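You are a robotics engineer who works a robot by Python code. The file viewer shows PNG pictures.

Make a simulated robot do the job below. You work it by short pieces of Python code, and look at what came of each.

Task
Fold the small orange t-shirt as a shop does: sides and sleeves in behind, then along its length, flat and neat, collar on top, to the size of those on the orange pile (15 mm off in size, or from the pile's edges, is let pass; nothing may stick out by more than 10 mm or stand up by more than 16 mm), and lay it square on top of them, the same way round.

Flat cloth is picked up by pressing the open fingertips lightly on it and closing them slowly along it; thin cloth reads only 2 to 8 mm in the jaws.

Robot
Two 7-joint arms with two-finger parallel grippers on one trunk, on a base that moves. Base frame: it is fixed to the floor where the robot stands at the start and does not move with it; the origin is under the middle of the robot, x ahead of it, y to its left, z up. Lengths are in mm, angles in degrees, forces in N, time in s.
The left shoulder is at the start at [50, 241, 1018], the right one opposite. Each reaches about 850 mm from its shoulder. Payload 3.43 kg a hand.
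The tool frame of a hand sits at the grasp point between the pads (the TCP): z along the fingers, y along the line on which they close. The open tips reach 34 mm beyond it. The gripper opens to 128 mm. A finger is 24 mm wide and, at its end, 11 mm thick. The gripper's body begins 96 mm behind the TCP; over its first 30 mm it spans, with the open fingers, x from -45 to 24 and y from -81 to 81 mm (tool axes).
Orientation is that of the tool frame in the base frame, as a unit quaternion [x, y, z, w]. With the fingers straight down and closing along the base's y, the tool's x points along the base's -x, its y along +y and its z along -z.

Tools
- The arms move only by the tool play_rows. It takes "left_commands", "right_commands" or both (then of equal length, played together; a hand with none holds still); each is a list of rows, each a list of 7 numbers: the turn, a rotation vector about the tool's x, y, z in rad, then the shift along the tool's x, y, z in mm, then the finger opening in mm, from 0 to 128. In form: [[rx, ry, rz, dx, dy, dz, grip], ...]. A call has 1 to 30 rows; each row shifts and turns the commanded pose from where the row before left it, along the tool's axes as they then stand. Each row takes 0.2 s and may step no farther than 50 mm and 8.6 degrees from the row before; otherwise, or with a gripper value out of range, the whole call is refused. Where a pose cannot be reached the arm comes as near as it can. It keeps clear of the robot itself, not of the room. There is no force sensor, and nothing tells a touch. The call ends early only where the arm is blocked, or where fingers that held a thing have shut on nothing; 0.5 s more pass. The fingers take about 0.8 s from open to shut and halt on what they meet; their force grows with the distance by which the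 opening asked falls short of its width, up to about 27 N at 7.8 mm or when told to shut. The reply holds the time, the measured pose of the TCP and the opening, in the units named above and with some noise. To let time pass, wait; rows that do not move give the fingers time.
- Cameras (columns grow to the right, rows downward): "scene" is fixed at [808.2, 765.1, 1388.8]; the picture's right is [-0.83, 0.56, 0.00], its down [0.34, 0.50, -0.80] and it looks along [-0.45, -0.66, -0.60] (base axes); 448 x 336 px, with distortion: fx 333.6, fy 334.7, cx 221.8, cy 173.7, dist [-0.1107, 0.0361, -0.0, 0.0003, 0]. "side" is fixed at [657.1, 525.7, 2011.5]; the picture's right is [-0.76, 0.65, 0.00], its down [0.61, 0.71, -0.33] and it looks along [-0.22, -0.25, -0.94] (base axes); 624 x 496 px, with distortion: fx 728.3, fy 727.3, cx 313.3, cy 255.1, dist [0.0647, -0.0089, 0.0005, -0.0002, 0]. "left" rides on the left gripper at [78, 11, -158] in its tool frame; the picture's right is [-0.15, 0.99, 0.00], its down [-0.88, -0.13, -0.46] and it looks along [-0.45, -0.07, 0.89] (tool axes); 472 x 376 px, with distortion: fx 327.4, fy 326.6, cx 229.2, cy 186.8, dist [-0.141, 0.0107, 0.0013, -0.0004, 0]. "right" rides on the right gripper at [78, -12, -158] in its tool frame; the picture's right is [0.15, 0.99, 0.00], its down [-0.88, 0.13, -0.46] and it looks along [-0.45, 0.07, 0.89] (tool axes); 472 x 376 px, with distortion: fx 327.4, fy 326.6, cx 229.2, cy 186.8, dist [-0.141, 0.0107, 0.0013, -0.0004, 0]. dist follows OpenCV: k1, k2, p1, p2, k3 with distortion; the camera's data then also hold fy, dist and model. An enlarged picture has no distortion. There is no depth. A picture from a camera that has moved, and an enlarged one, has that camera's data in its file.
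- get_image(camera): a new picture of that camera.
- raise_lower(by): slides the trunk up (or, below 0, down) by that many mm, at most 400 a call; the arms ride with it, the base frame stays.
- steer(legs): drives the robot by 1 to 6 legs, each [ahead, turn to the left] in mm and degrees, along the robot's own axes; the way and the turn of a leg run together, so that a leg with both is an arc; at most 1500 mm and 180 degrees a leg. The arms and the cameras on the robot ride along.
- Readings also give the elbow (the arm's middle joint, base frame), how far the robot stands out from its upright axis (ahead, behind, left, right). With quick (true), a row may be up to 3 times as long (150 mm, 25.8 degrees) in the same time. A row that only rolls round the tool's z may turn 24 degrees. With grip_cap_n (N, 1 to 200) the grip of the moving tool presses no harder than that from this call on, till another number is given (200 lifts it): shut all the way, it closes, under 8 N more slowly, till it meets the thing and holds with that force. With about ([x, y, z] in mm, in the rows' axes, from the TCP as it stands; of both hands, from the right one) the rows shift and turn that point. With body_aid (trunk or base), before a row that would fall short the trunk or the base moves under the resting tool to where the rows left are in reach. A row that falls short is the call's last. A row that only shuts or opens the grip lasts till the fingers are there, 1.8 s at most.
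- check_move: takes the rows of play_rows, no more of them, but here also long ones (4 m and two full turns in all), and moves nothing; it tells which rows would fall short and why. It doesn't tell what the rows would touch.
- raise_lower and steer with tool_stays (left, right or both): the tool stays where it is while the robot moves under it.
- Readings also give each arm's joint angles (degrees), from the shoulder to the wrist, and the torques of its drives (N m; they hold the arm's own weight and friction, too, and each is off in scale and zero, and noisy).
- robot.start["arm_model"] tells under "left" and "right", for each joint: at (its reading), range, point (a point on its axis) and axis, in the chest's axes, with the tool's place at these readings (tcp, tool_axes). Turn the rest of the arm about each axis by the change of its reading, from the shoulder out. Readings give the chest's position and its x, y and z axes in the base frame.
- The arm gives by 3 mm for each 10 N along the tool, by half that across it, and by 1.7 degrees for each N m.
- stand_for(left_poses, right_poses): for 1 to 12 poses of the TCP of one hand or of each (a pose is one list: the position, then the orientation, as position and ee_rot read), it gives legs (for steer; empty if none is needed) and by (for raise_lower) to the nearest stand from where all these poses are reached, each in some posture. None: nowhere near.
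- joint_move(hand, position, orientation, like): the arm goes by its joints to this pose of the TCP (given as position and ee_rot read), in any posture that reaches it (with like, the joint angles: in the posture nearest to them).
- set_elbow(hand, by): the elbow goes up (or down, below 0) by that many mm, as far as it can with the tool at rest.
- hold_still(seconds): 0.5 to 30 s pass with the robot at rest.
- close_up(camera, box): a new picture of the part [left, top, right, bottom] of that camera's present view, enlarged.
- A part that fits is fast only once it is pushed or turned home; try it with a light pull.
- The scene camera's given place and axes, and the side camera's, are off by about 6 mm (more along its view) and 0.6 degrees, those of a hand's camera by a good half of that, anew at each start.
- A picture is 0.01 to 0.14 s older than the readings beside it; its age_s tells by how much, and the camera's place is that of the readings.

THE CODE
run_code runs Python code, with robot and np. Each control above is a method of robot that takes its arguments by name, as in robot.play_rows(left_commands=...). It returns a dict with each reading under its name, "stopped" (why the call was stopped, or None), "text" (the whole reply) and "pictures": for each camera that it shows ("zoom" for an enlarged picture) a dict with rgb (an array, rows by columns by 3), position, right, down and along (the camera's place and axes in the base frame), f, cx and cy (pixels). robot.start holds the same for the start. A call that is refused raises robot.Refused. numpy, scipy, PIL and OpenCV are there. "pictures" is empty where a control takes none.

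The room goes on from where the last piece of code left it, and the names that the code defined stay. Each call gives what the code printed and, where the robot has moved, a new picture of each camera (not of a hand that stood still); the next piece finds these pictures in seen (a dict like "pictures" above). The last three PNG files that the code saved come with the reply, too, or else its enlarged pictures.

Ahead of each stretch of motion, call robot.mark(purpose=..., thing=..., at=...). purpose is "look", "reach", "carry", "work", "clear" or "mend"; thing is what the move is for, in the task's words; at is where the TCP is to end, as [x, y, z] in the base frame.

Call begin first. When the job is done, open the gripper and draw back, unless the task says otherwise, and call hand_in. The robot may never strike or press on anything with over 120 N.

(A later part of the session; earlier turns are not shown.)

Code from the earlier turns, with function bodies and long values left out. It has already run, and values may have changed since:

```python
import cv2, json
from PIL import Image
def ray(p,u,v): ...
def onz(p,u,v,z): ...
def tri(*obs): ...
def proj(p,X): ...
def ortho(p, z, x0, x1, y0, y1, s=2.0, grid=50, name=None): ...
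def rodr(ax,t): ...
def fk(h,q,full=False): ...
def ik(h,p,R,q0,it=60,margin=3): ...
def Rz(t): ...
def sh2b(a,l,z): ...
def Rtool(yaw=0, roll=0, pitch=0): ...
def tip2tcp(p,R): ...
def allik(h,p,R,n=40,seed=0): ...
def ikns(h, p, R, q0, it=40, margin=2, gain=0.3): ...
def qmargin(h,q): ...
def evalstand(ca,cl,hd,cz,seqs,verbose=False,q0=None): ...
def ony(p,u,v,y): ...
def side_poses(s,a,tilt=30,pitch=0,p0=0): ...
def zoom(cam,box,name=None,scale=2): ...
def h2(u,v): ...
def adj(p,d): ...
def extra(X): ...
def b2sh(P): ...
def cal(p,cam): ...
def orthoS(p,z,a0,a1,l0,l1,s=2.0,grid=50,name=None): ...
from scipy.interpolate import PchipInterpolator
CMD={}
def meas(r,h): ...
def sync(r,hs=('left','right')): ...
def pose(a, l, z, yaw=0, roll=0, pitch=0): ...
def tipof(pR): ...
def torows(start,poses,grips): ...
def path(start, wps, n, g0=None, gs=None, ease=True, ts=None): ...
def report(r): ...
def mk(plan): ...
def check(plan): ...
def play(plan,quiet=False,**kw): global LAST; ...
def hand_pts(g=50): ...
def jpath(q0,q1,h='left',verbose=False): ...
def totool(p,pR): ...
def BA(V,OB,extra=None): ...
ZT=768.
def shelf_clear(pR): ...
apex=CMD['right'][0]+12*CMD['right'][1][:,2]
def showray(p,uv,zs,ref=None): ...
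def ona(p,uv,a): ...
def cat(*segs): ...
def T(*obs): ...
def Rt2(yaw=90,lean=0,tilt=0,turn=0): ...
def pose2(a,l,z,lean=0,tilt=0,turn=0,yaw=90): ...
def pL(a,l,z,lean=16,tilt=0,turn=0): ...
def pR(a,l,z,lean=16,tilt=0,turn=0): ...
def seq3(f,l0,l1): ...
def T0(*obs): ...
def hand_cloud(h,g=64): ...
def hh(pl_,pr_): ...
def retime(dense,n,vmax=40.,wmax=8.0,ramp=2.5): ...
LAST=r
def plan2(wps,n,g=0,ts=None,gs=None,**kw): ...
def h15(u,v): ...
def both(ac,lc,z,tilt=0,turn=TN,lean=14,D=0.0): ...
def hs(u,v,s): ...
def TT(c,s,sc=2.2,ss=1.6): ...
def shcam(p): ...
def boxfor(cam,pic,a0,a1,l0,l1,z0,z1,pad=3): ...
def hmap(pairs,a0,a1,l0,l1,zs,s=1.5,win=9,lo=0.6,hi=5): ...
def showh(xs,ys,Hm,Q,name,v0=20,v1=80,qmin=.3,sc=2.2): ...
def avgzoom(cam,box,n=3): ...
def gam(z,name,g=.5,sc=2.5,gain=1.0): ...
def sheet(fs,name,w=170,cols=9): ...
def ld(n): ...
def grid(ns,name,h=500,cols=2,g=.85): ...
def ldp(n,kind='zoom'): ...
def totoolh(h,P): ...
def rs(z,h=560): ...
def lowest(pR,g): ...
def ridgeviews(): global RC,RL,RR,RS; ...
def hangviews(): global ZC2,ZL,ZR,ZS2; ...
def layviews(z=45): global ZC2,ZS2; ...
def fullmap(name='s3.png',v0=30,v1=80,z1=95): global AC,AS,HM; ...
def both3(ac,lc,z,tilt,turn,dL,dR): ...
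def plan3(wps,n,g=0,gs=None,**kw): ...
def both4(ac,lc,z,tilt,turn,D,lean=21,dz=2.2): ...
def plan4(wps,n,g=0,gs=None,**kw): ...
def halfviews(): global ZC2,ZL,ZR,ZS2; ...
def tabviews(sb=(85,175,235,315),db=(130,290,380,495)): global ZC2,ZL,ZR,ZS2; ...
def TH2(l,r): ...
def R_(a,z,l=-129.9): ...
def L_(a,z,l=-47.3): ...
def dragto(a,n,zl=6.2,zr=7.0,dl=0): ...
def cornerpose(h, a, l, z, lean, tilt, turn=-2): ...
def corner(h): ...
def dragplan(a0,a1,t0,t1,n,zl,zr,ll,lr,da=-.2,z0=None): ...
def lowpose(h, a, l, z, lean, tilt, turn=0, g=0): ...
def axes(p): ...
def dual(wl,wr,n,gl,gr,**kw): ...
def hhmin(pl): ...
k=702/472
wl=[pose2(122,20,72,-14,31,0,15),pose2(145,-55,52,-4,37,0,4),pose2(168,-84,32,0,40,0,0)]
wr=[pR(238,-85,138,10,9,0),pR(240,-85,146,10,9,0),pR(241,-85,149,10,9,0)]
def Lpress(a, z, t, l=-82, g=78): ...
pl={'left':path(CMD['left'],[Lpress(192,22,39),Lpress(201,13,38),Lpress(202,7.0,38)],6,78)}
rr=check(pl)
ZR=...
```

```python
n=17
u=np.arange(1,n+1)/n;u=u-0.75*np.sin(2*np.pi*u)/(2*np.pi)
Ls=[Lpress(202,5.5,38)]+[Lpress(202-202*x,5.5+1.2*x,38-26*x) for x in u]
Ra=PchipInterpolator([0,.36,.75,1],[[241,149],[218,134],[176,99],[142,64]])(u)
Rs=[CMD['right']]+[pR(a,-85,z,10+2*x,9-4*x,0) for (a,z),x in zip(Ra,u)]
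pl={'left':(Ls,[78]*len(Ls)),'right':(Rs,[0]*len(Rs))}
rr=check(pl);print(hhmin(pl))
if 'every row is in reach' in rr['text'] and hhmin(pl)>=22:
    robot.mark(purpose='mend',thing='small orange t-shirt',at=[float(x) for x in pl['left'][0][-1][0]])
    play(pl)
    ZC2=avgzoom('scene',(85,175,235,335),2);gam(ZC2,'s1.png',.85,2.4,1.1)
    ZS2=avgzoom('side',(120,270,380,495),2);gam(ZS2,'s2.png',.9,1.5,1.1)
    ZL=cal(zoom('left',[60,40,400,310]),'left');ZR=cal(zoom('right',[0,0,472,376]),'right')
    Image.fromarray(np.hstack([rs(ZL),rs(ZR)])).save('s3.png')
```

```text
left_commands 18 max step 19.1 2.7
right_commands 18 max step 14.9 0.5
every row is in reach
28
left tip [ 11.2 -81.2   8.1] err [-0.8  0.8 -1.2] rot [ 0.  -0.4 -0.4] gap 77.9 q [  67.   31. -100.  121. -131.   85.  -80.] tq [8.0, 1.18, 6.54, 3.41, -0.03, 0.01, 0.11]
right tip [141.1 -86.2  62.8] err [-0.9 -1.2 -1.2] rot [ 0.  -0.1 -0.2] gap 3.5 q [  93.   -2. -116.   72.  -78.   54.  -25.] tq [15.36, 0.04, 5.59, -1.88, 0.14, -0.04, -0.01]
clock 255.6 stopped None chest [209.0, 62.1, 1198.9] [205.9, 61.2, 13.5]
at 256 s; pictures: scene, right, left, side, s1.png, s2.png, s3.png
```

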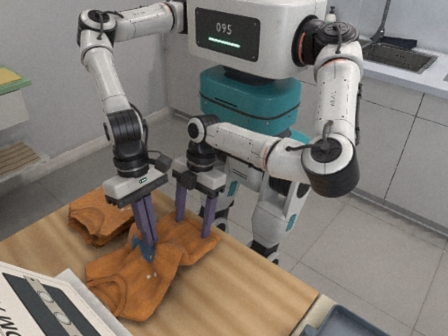

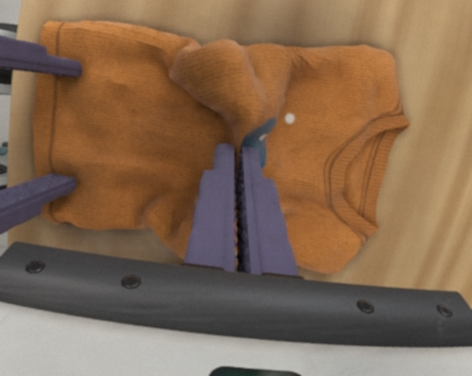

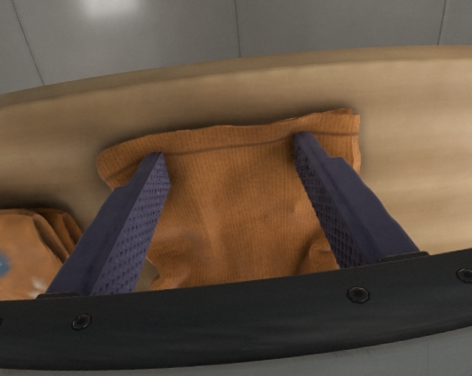

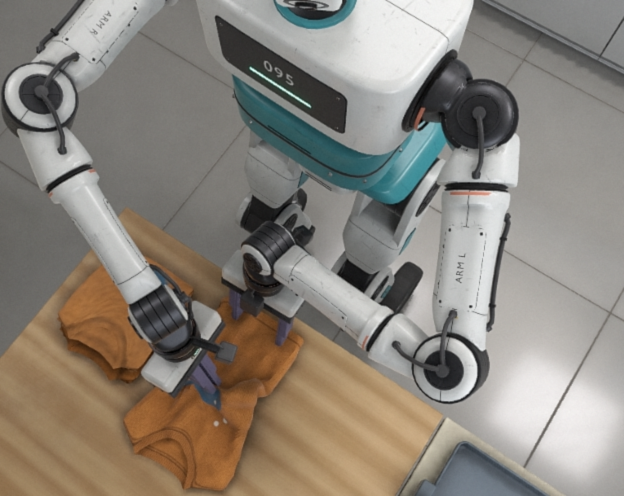

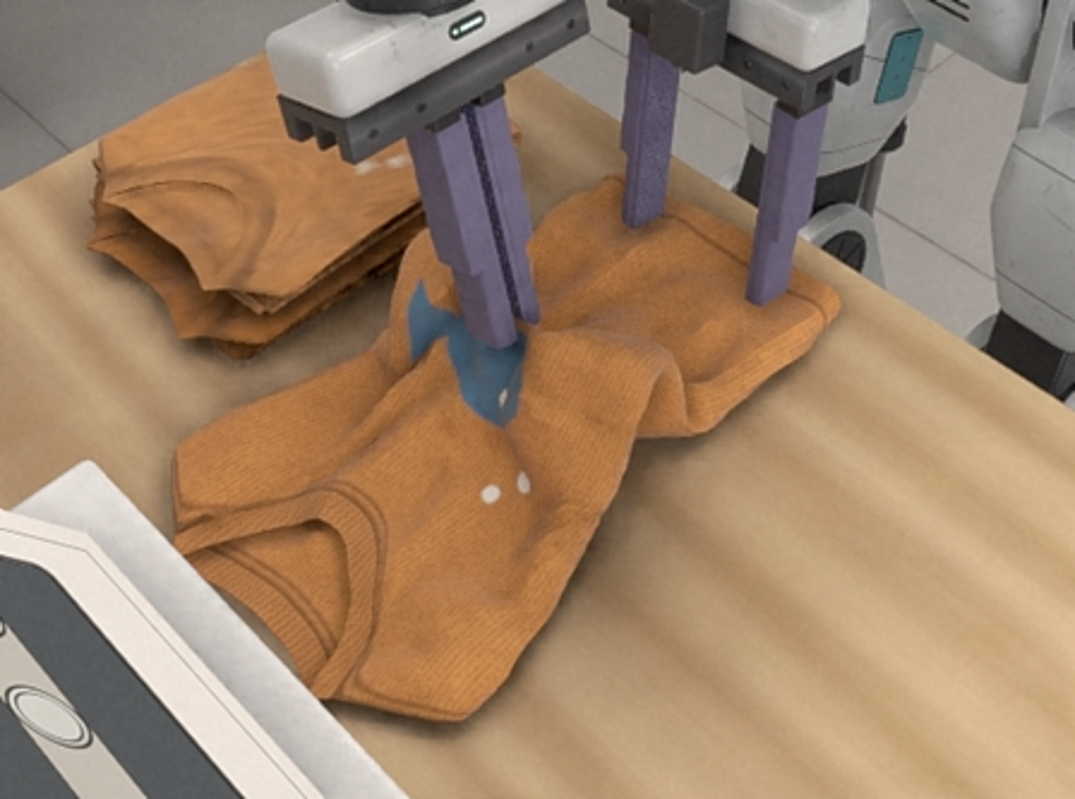

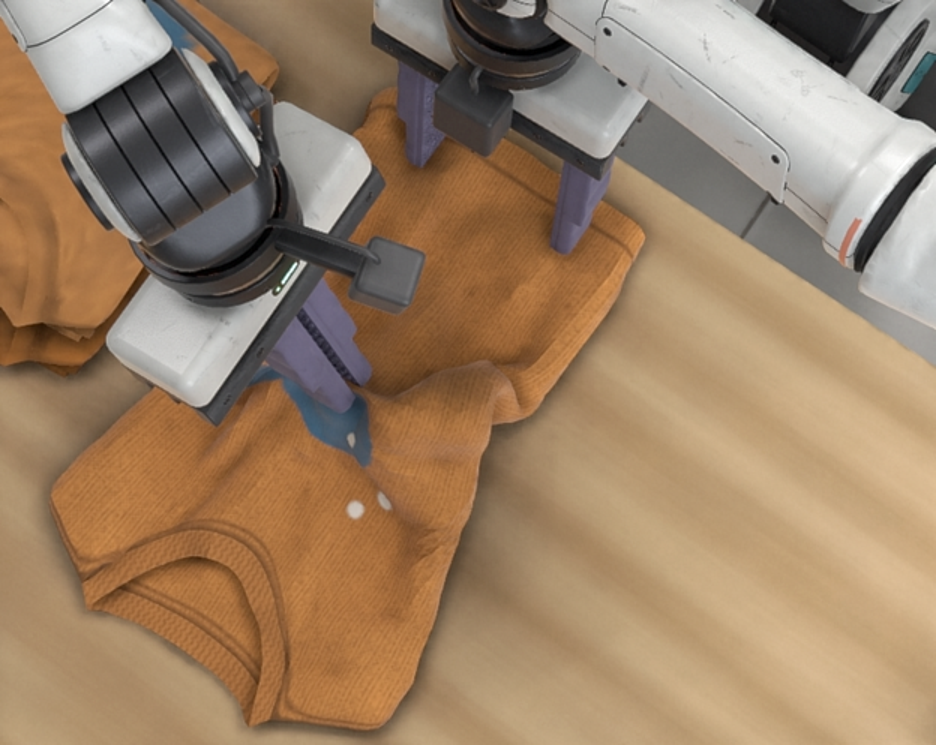

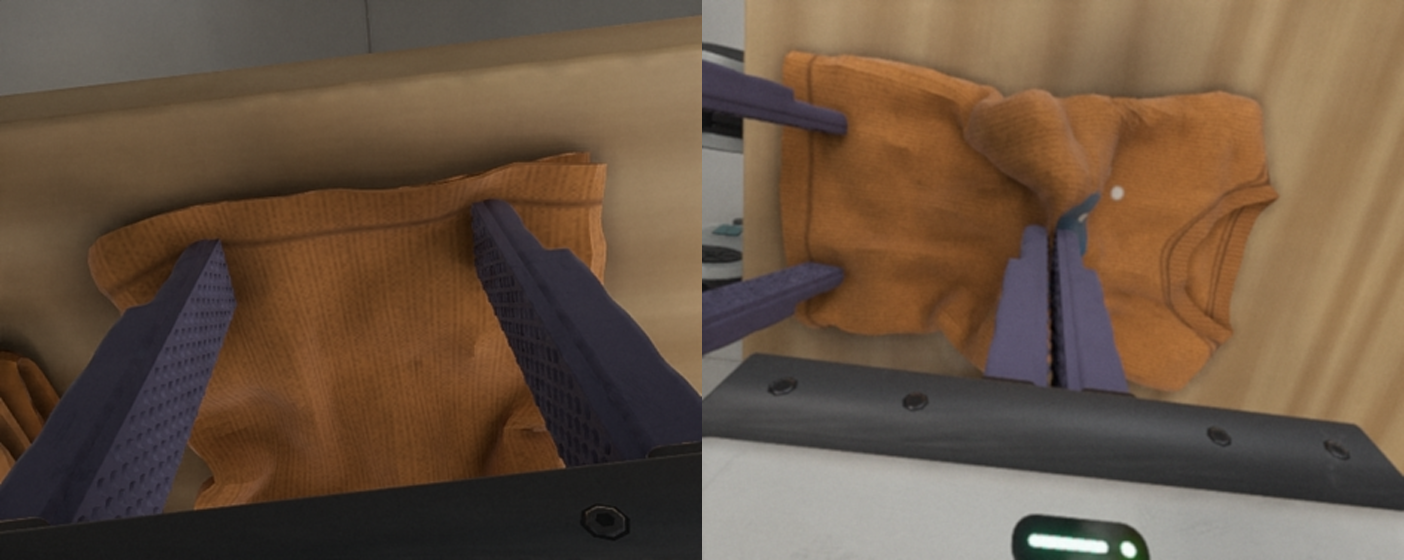

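```python
for n_,c,s in [('shR',(175,455),(50,492)),('shL',(462,718),(381,728)),('tipR',(178,556),(88,607)),('tipL',(322,702),(251,724)),('hemL',(838,297),(645,234))]:
    print(n_,TT(c,s,2.4,1.5))
S={'left':[Lpress(0,6,t) for t in(12,0)]+[pose(5,l,z,0,0,0) for l,z in[(-150,8),(-90,130),(0,170),(60,280)]],
   'right':[pose2(a,-86,8,0,t,0,0) for a,t in[(265,12),(370,25)]]+[pose(335,l,z,0,0,25) for l,z in[(-170,8),(-90,130),(0,170),(60,280)]]}
for stn in [(-273,-133,19.8,1083),(-290,-133,15,1083),(-300,-135,15,1120),(-300,-135,20,1150),(-300,-135,20,1199),(-285,-135,20,1199),(-320,-137,12,1083)]:
    print(stn,[evalstand(*stn,{h:[p]})[h] for h in S for p in S[h]])
print([round(shelf_clear(p)) for p in S['right']])
```

```text
shR (array([ 258.2, -193.8,    1.7]), array([0.7, 0.7]))
shL (array([265.1,  13. ,   8.7]), array([1.4, 1.4]))
tipR (array([ 291.9, -142.4,    7.3]), array([1.3, 1.3]))
tipL (array([295.1, -42.4,   1. ]), array([3.1, 3.1]))
hemL (array([-6.5, -4.8, 10.6]), array([0.9, 0.9]))
(-273, -133, 19.8, 1083) [(0, 329, 329, 18), (0, 375, 375, 20), (0, 409, 409, 9), (0, 381, 381, 25), (0, 354, 354, 27), (0, 394, 394, 23), (0, 439, 439, 24), (0, 480, 480, 23), (0, 409, 409, 20), (0, 448, 448, 26), (0, 511, 511, 29), (0, 583, 583, 16)]
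(-290, -133, 15, 1083) [(0, 327, 327, 21), (0, 373, 373, 25), (0, 407, 407, 13), (0, 379, 379, 28), (0, 352, 352, 27), (0, 392, 392, 22), (0, 473, 473, 26), (0, 514, 514, 25), (0, 444, 444, 22), (0, 483, 483, 27), (0, 543, 543, 24), (1, 612, 612, 2)]
(-300, -135, 15, 1120) [(0, 341, 341, 20), (0, 386, 386, 24), (0, 419, 419, 12), (0, 380, 380, 27), (0, 349, 349, 26), (0, 379, 379, 26), (0, 487, 487, 25), (0, 530, 530, 24), (0, 461, 461, 21), (0, 489, 489, 26), (0, 546, 546, 24), (0, 609, 609, 2)]
(-300, -135, 20, 1150) [(0, 365, 365, 16), (0, 410, 410, 18), (0, 440, 440, 8), (0, 395, 395, 21), (0, 362, 362, 29), (0, 383, 383, 31), (0, 472, 472, 23), (0, 515, 515, 23), (0, 448, 448, 20), (0, 467, 467, 24), (0, 522, 522, 27), (0, 581, 581, 17)]
(-300, -135, 20, 1199) [(0, 382, 382, 15), (0, 426, 426, 17), (0, 454, 454, 7), (0, 395, 395, 20), (0, 358, 358, 28), (0, 364, 364, 30), (0, 486, 486, 22), (0, 530, 530, 22), (0, 464, 464, 19), (0, 470, 470, 22), (0, 522, 522, 26), (0, 571, 571, 19)]
(-285, -135, 20, 1199) [(0, 371, 371, 15), (0, 413, 413, 17), (0, 443, 443, 7), (0, 383, 383, 20), (0, 343, 343, 25), (0, 350, 350, 26), (0, 474, 474, 21), (0, 518, 518, 21), (0, 452, 452, 19), (0, 458, 458, 22), (0, 511, 511, 25), (0, 560, 560, 20)]
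(-320, -137, 12, 1083) [(0, 339, 339, 24), (0, 386, 386, 28), (0, 418, 418, 17), (0, 392, 392, 31), (0, 366, 366, 30), (0, 405, 405, 21), (0, 513, 513, 28), (0, 555, 555, 27), (0, 486, 486, 24), (0, 523, 523, 29), (0, 580, 580, 16), (84, 646, 646, 7)]
[154, 125, 191, 91, 51, 20]
at 256 s; pictures: none, as the robot has not moved
```

```python
robot.mark(purpose='mend',thing='small orange t-shirt',at=[float(x) for x in CMD['right'][0]])
r=robot.steer(legs=[[53,21.8]],tool_stays='both');LAST=r
print(r['stopped']);report(r)
x,y,hd=r['robot x, y, heading'];print(b2sh(np.array([x,y,0])),hd-18.3)
```

```text
None
left tip [ 11.3 -81.8   8. ] err [-0.2  0.1 -1.2] rot [ 0.2  0.3 -0.1] gap 78.0 q [  67.    8. -102.  112. -129.   86.  -89.] tq [8.83, -2.73, 8.26, 2.99, -0.21, -0.18, 0.04]
right tip [141.6 -86.8  62.6] err [-0.3 -1.8 -1.4] rot [0.  0.1 0.2] gap 3.5 q [ 105.   27. -129.  110.  -95.   44.    9.] tq [12.85, -0.26, 5.23, -1.08, 0.0, -0.11, -0.03]
clock 259.8 stopped None chest [257.4, 83.8, 1198.9] [256.7, 82.7, 35.1]
[-302.69 -136.12    0.  ] 16.8
at 260 s; pictures: scene, side
```

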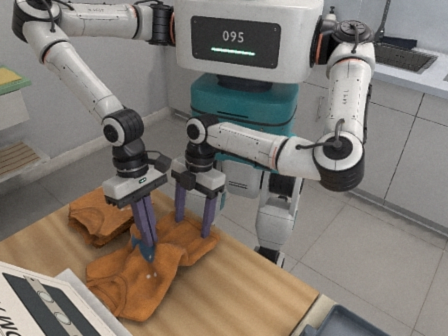

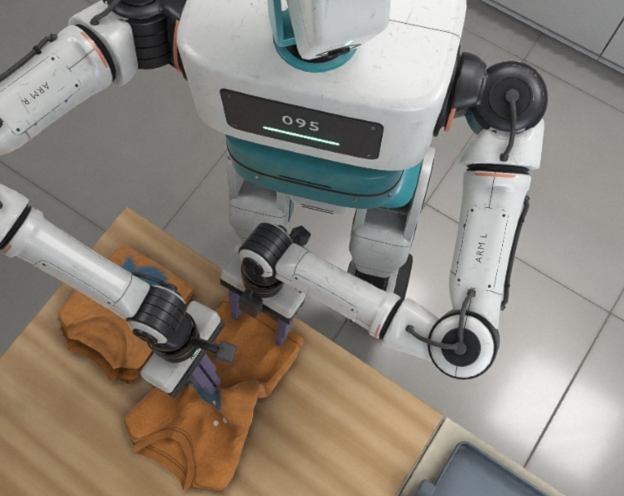

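```python
st=(-302.7,-136.1,16.8,1199)
def Rpress(a,z,t,l=-92,yaw=0):
    r=np.radians(t);return pose2(a+12*np.cos(r),l,z+12*np.sin(r),0,t,0,yaw)
seg0=([CMD['right']],[16])
dense={'right':path(CMD['right'],[pR(145,-86,82,11,5,0),pose2(200,-90,92,7,7,0,-62),pose2(262,-92,62,2,9,0,-22),Rpress(275,24,10,yaw=-1.5)],400,16,[24,44,76,88],ease=False)}
pl=retime(dense,14);pl={'right':cat(seg0,pl['right'])}
rr=check(pl);print(hhmin(pl),min(shelf_clear(p) for p in pl['right'][0]))
if 'every row is in reach' in rr['text'] and hhmin(pl)>=22:
    robot.mark(purpose='mend',thing='small orange t-shirt',at=[float(x) for x in pl['right'][0][-1][0]])
    play(pl)
    ZC2=avgzoom('scene',(85,175,235,335),2);gam(ZC2,'s1.png',.85,2.4,1.1)
    ZR=cal(zoom('right',[30,0,440,330]),'right');ZL=cal(zoom('left',[60,40,400,310]),'left')
    Image.fromarray(np.hstack([rs(ZL),rs(ZR)])).save('s3.png')
```

```text
right_commands 15 max step 17.5 8.6
every row is in reach
32 115.63135362062027
left tip [ 11.2 -81.7   8.4] err [-0.4  0.2 -0.8] rot [ 0.1  0.2 -0.1] gap 78.0 q [  67.    8. -102.  112. -129.   86.  -89.] tq [9.15, -1.6, 8.29, 3.07, -0.2, -0.11, 0.04]
right tip [286.8 -93.7  24.2] err [ 0.  -1.7 -1.9] rot [0.1 0.1 0.1] gap 87.0 q [  93.   16. -123.   72.  -87.   57. -104.] tq [15.67, -0.59, 5.02, -2.07, 0.02, 0.18, -0.01]
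clock 264.5 stopped None chest [257.4, 83.8, 1199.0] [256.7, 82.7, 35.1]
at 265 s; pictures: scene, right, side, s1.png, s3.png
```

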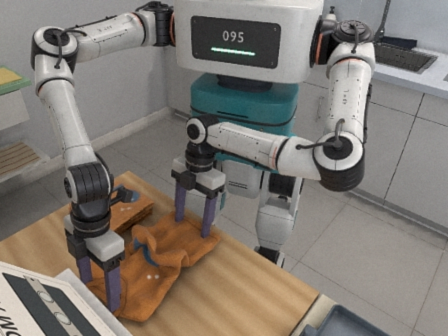

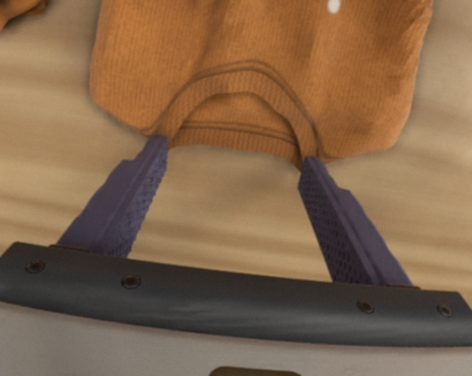

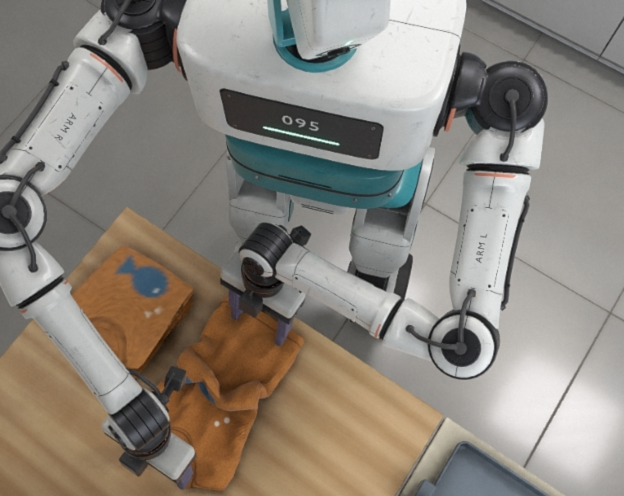

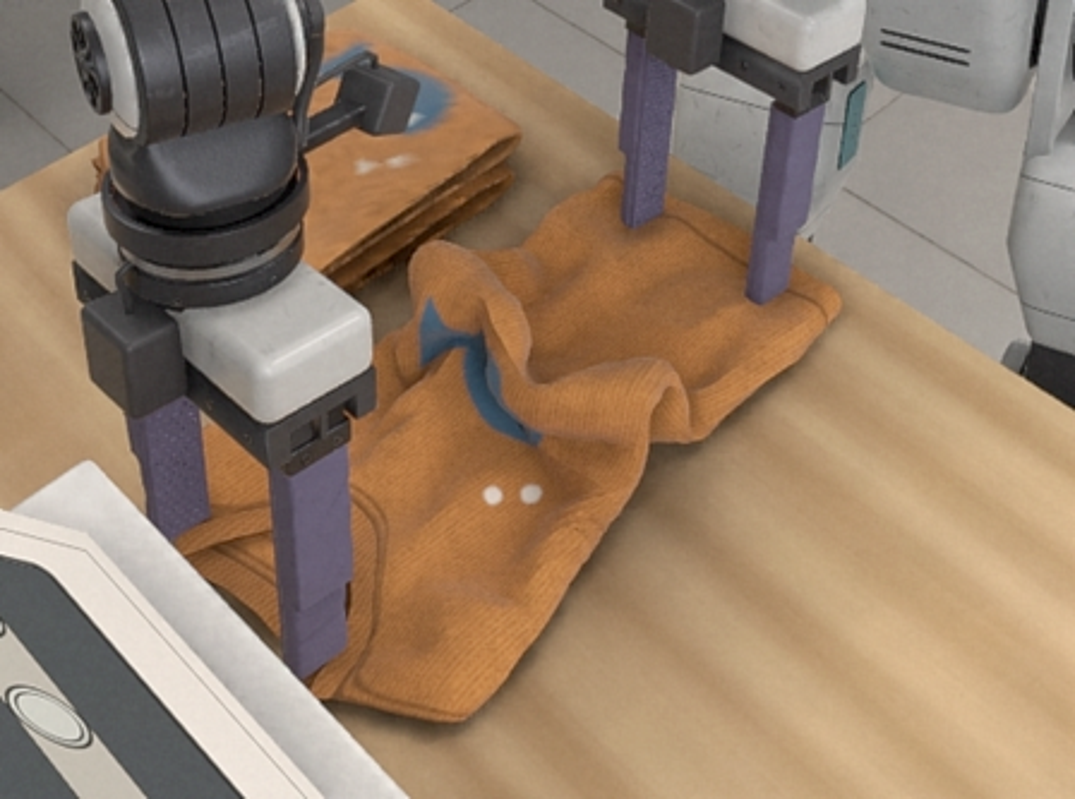

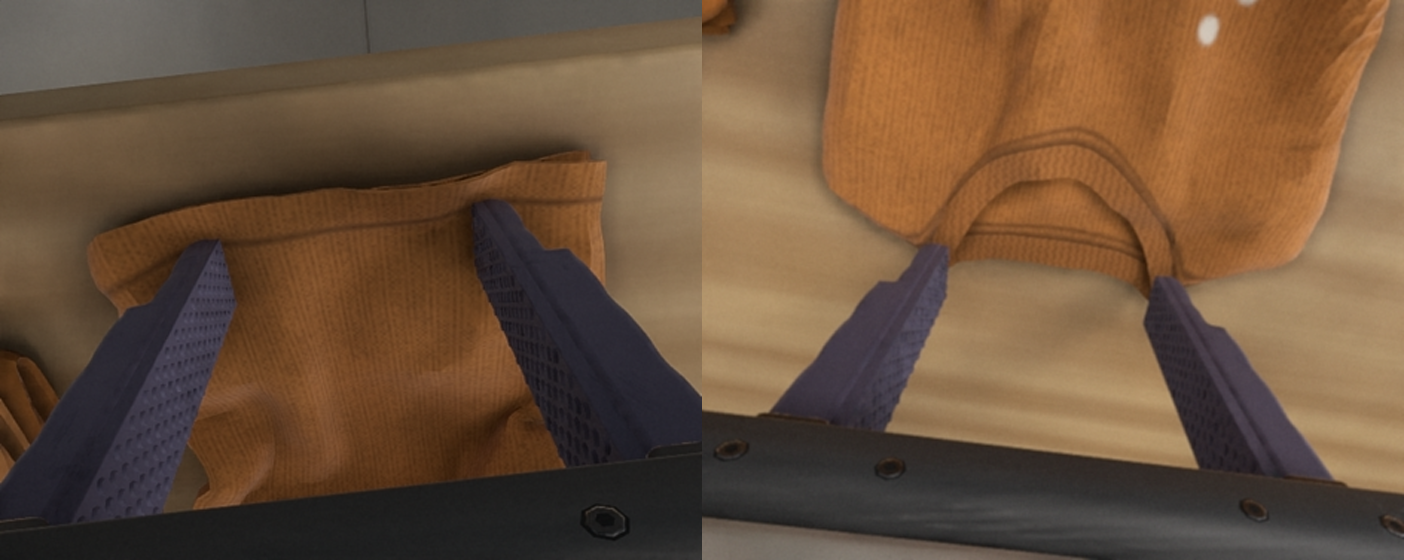

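```python
segR=path(CMD['right'],[Rpress(273,2.8,10,-91,-1.5)],4,88)
segL=path(CMD['left'],[Lpress(0,4.6,12)],4,78)
n=10;u=np.arange(1,n+1)/n;u=u-0.75*np.sin(2*np.pi*u)/(2*np.pi)
Rs=[Rpress(273+93*x,2.8-.3*x,10+12*x,-91+7*x,-1.5+1.5*x) for x in u]
pl={'left':cat(segL,([segL[0][-1]]*n,[78]*n)),'right':cat(segR,(Rs,[88]*n))}
rr=check(pl);print(hhmin(pl),min(shelf_clear(p) for p in pl['right'][0]))
def stripviews():
    global ZC2,ZS2,ZL,ZR
    ZC2=avgzoom('scene',(60,185,235,335),2);gam(ZC2,'s1.png',.85,2.4,1.1)
    ZS2=avgzoom('side',(90,280,350,495),2);gam(ZS2,'s2.png',.9,1.5,1.1)
    ZL=cal(zoom('left',[0,0,472,376]),'left');ZR=cal(zoom('right',[0,0,472,376]),'right')
    Image.fromarray(np.hstack([rs(ZL),rs(ZR)])).save('s3.png')
if 'every row is in reach' in rr['text'] and hhmin(pl)>=22:
    robot.mark(purpose='mend',thing='small orange t-shirt',at=[float(x) for x in pl['right'][0][-1][0]])
    play(pl);stripviews()
```

```text
left_commands 14 max step 0.8 0.0
right_commands 14 max step 14.6 2.1
every row is in reach
130 116.1329324336438
left tip [ 11.2 -81.7   7.5] err [-0.4  0.2  0.4] rot [ 0.2  0.2 -0.1] gap 78.0 q [  67.    8. -102.  112. -129.   86.  -89.] tq [8.12, -1.48, 6.86, 2.85, -0.01, -0.19, 0.03]
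right tip [376.2 -84.6   8.5] err [-0.8 -0.6  1.6] rot [-0.1  0.3  0.3] gap 87.0 q [  87.   10. -125.   55.  -94.   50. -109.] tq [14.46, 0.05, 3.17, -2.76, -0.23, -0.06, -0.04]
clock 267.8 stopped None chest [256.7, 83.5, 1199.0] [256.7, 82.7, 35.1]
at 268 s; pictures: scene, right, side, s1.png, s2.png, s3.png
```

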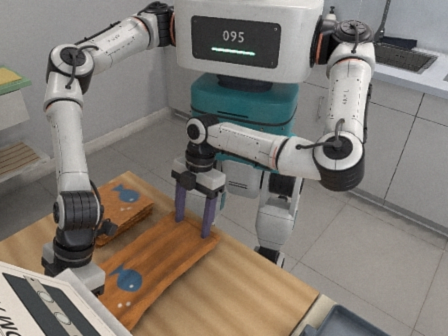

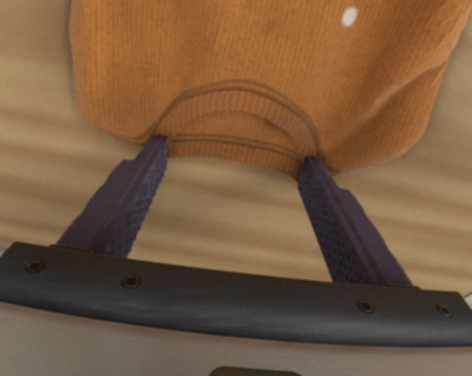

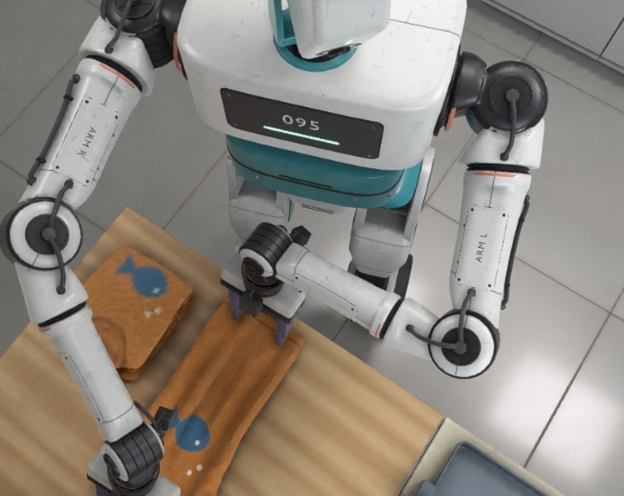

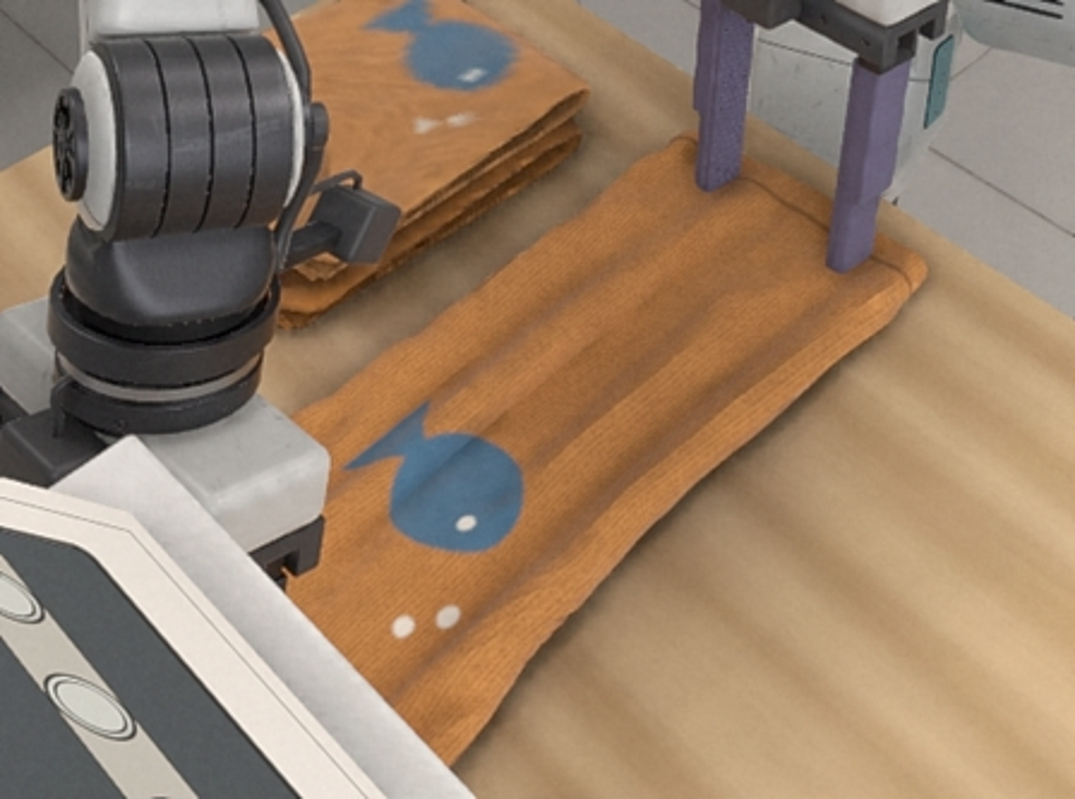

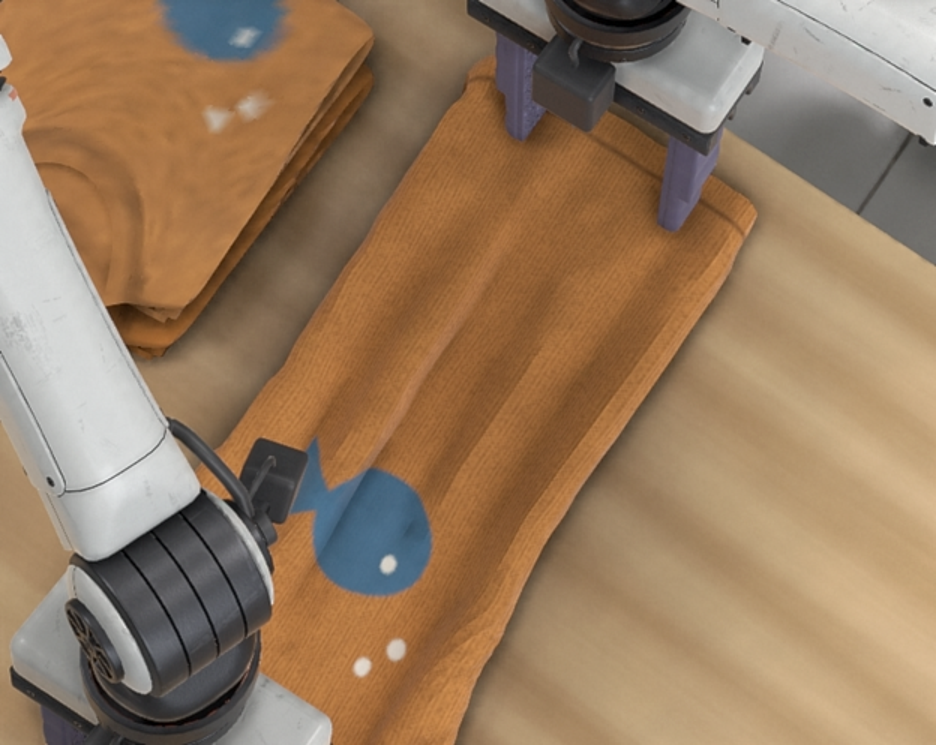

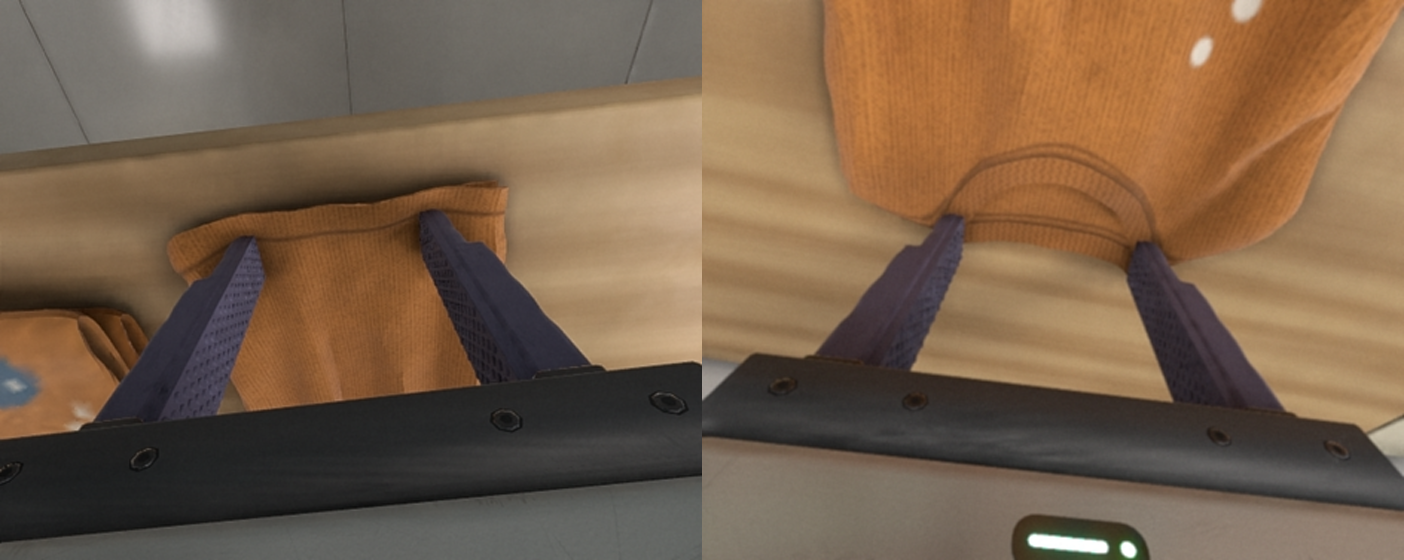

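```python
AS=avgzoom('side',[110,285,320,495],3);AC=avgzoom('scene',[95,205,225,335],3)
xs,ys,Hm,Q,_=hmap([(AS,AC)],-20,300,-215,40,np.arange(-2,45,1.),win=11)
i1=showh(xs,ys,Hm,Q,None,0,40,.25,1.6);i2=orthoS(AS,ZT+10,-20,300,-215,40,2.4,20)
h_=min(i1.shape[0],i2.shape[0]);Image.fromarray(np.hstack([i1[:h_],i2[:h_]])).save('s1.png')
Image.fromarray(orthoS(ZR,ZT+8,250,410,-215,40,4,20)).save('s2.png')
```

```text
at 268 s; pictures: s1.png, s2.png
```

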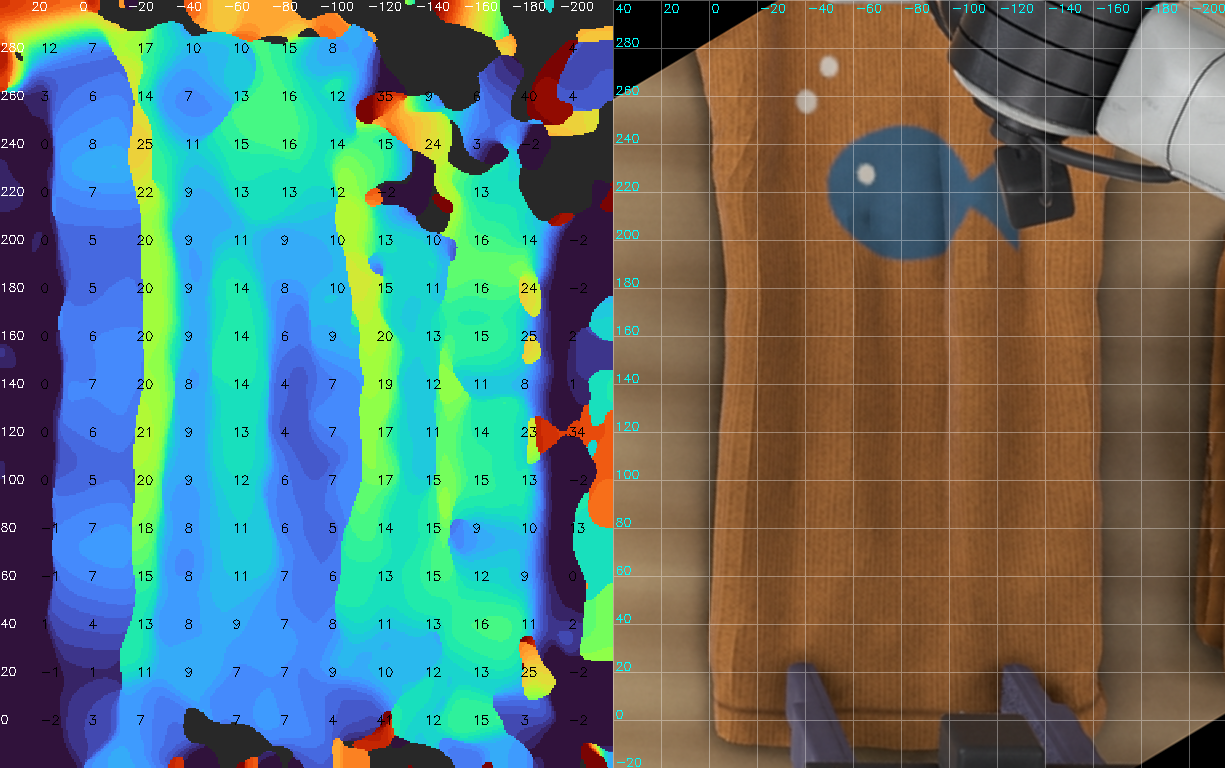

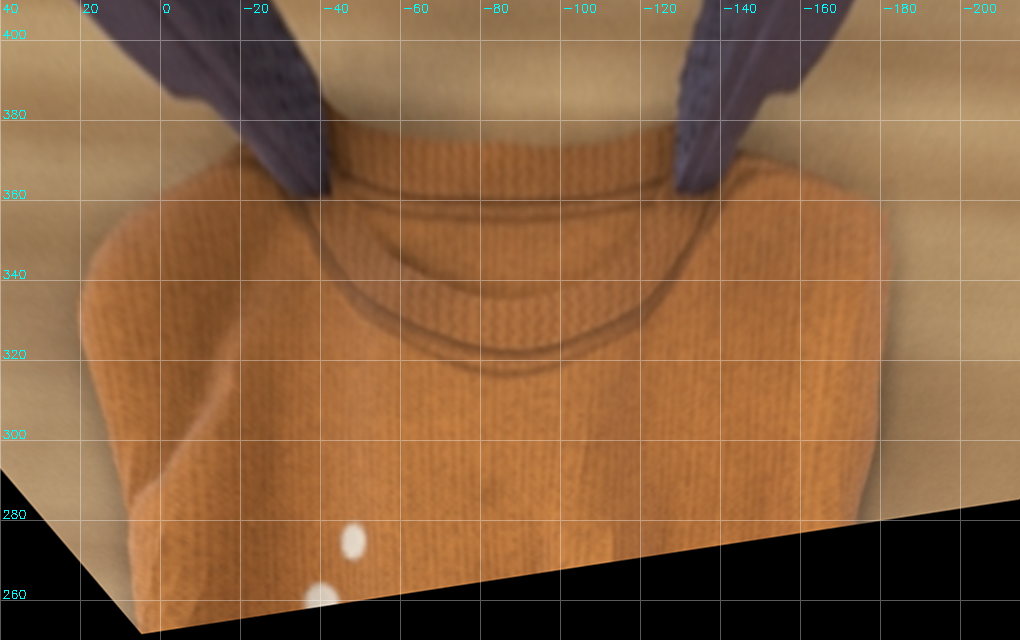

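```python
def desc(v):
    try:
        if isinstance(v,tuple) and len(v)==2 and isinstance(v[0],list):return [list(tipof(p).round(0)) for p in v[0]],v[1][-1]
        if isinstance(v,list) and isinstance(v[0],tuple) and len(v[0])==2:return [list(tipof(p).round(0)) for p in v]
    except Exception as e:pass
    return str(v)[:400]
for n_ in ['l1','r1','l2','r2','apex','back','seq3','GW','FO','DL','GM','AL','AR','LL','LR','TN','near','far','LF','r1pose']:
    print(n_,str(desc(globals()[n_])).replace('np.float64',''))
```

```text
l1 ([[(12.0), (7.0), (14.0)], [(12.0), (9.0), (18.0)], [(12.0), (12.0), (21.0)], [(12.0), (16.0), (23.0)]], 28)
r1 ([[(348.0), (13.0), (15.0)], [(348.0), (15.0), (17.0)], [(348.0), (17.0), (19.0)], [(347.0), (19.0), (21.0)]], 32)
l2 ([[(11.0), (18.0), (24.0)], [(10.0), (22.0), (29.0)], [(11.0), (31.0), (38.0)], [(16.0), (41.0), (53.0)], [(26.0), (50.0), (69.0)], [(33.0), (56.0), (80.0)], [(37.0), (58.0), (85.0)]], (40.0))
r2 ([[(347.0), (20.0), (23.0)], [(346.0), (21.0), (28.0)], [(343.0), (24.0), (38.0)], [(334.0), (26.0), (53.0)], [(320.0), (28.0), (70.0)], [(310.0), (30.0), (80.0)], [(305.0), (30.0), (85.0)]], (44.0))
apex [818.93 454.36 939.29]
back 80
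seq3 <function seq3 at 0x7f5581918ae0>
GW 46.0
FO [({'position': array([  77.38,   11.54, -158.7 ]), 'right': array([-0.15,  0.99, -0.  ]), 'down': array([-0.88, -0.13, -0.45]), 'along': array([-0.45, -0.06,  0.89]), 'f': 1627.2, 'cx': 767.3, 'cy': 244.6, 'age_s': 0.021, 'rgb': array([[[134,  86,  40],
        [145,  93,  48],
        [149,  97,  50],
        ...,
        [138,  89,  46],
        [142,  91,  48],
        [148,  96,  51]],

      
DL 8.0
GM 64.0
AL 191.0
AR 193.0
LL -1.0
LR -114.0
TN 1.0
near [[(15.0), (-81.0), (65.0)], [(15.0), (-81.0), (5.0)], [(15.0), (3.0), (115.0)], [(15.0), (83.0), (150.0)], [(15.0), (-17.0), (75.0)], [(15.0), (-97.0), (13.0)], [(15.0), (-112.0), (55.0)]]
far [[(348.0), (-81.0), (65.0)], [(348.0), (-81.0), (5.0)], [(348.0), (3.0), (115.0)], [(348.0), (83.0), (150.0)], [(348.0), (-17.0), (75.0)], [(348.0), (-97.0), (13.0)], [(348.0), (-117.0), (55.0)]]
LF 81.0
r1pose (array([ 513. ,  293.8, 1177.3]), array([[-0.79, -0.62,  0.  ],
       [-0.62,  0.79,  0.  ],
       [-0.  ,  0.  , -1.  ]]))
at 268 s; pictures: none, as the robot has not moved
```

```python
print(b2sh(apex))
pics=[(n_,v) for n_,v in list(globals().items()) if isinstance(v,dict) and 'rgb' in v]
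print([(n_,v['rgb'].shape[:2],list(b2sh(np.array(v['position'])).round(0).astype(int))) for n_,v in pics].__repr__().replace('np.int64',''))
def contact(ps,name,w=280,cols=5):
    T_=[]
    for n_,v in ps:
        im=cv2.resize(v['rgb'],(w,int(w*.8)),interpolation=cv2.INTER_AREA).copy();cv2.putText(im,n_,(4,18),0,.6,(255,255,0),2);T_.append(im)
    while len(T_)%cols:T_.append(np.zeros_like(T_[0]))
    Image.fromarray(np.vstack([np.hstack(T_[i:i+cols]) for i in range(0,len(T_),cols)])).save(name)
m_=(len(pics)+2)//3
for i in range(3):contact(pics[i*m_:(i+1)*m_],'s%d.png'%(i+1),240,6)
```

```text
[347.81  40.21 939.29]
[('zz', (333, 448), [(435), (339), (1389)]), ('R1a', (376, 472), [(-63), (-54), (1336)]), ('R1b', (376, 472), [(-63), (-54), (1336)]), ('L1a', (376, 472), [(-190), (264), (1290)]), ('R2', (376, 472), [(4), (-96), (1181)]), ('R2f', (376, 472), [(-1), (-98), (1183)]), ('sc', (333, 448), [(439), (341), (1395)]), ('R3', (376, 472), [(270), (-93), (1030)]), ('p_', (333, 448), [(442), (341), (1397)]), ('L2', (376, 472), [(-69), (166), (1165)]), ('R3a', (376, 472), [(269), (-93), (1030)]), ('R3b', (376, 472), [(269), (-93), (1030)]), ('L2a', (376, 472), [(-69), (166), (1165)]), ('Lf1', (376, 472), [(-69), (166), (1165)]), ('Lf2', (376, 472), [(-69), (166), (1165)]), ('Rf1', (376, 472), [(269), (-93), (1030)]), ('Rz_', (376, 472), [(217), (-21), (1060)]), ('Rc', (376, 472), [(215), (-24), (1060)]), ('Lc', (376, 472), [(-58), (-130), (997)]), ('Z1', (376, 472), [(222), (-269), (1189)]), ('Z2', (497, 624), [(217), (159), (2012)]), ('Z3', (333, 448), [(435), (339), (1389)]), ('Z4', (376, 472), [(220), (-325), (1190)]), ('B1', (497, 624), [(217), (159), (2012)]), ('B2', (497, 624), [(217), (159), (2012)]), ('Lz', (376, 472), [(36), (-265), (1058)]), ('Sz', (497, 624),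 [(218), (158), (2008)]), ('Cz', (333, 448), [(442), (341), (1397)]), ('Rz4', (376, 472), [(29), (-321), (1068)]), ('Zc', (497, 624), [(218), (158), (2008)]), ('pc', (376, 472), [(-41), (116), (1037)]), ('La', (376, 472), [(-39), (-15), (1036)]), ('Lb', (376, 472), [(-39), (-15), (1036)]), ('cRa', (376, 472), [(130), (-211), (1029)]), ('cLb', (376, 472), [(-37), (-19), (1029)]), ('cc', (497, 624), [(218), (158), (2008)]), ('cz4', (333, 448), [(442), (341), (1397)]), ('cR1b', (376, 472), [(-64), (-56), (1338)]), ('Z3b', (333, 448), [(435), (339), (1389)]), ('zs', (497, 624), [(217), (159), (2012)]), ('zc', (333, 448), [(435), (339), (1389)]), ('pl_', (376, 472), [(222), (-269), (1189)]), ('pr_', (376, 472), [(220), (-325), (1190)]), ('S0', (496, 624), [(218), (158), (2008)]), ('C0', (336, 448), [(442), (341), (1397)]), ('S1', (496, 624), [(218), (158), (2008)]), ('C1', (336, 448), [(442), (341), (1397)]), ('ZL', (376, 472), [(-100), (-71), (941)]), ('ZR', (376, 472), [(230), (-99), (928)]), ('ZC', (333, 448), [(442), (341), (1397)]), ('ZC2', (333, 448), [(442), (341), (1397)]), ('ZS2', (497, 624), [(218), (158), (2008)]), ('Z', (333, 448), [(435), (339), (1389)]), ('ZC3', (333, 448), [(442), (341), (1397)]), ('ZC4', (333, 448), [(442), (341), (1397)]), ('AS', (497, 624), [(218), (158), (2008)]), ('AC', (333, 448), [(442), (341), (1397)]), ('U', (333, 448), [(442), (341), (1397)]), ('U2', (497, 624), [(218), (158), (2008)]), ('U3', (376, 472), [(-69), (-251), (990)]), ('a_s', (497, 624), [(218), (158), (2008)]), ('a_c', (333, 448), [(442), (341), (1397)]), ('a_l', (376, 472), [(224), (-269), (1181)]), ('a_r', (376, 472), [(217), (-325), (1192)]), ('p156', (497, 624), [(217), (159), (2012)]), ('p157', (333, 448), [(435), (339), (1389)]), ('RL', (376, 472), [(-39), (-239), (1010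)]), ('RR', (376, 472), [(-50), (-336), (1015)]), ('RS', (497, 624), [(218), (158), (2008)]), ('RC', (333, 448), [(442), (341), (1397)]), ('cr', (376, 472), [(-55), (-317), (1012)]), ('A1', (333, 448), [(442), (341), (1397)]), ('A2', (376, 472), [(257), (-259), (1139)]), ('A3', (376, 472), [(247), (-334), (1150)]), ('A4', (497, 624), [(218), (158), (2008)]), ('p148', (376, 472), [(193), (9), (1030)]), ('Zs', (376, 472), [(-34), (122), (976)])]
at 268 s; pictures: s1.png, s2.png, s3.png
```

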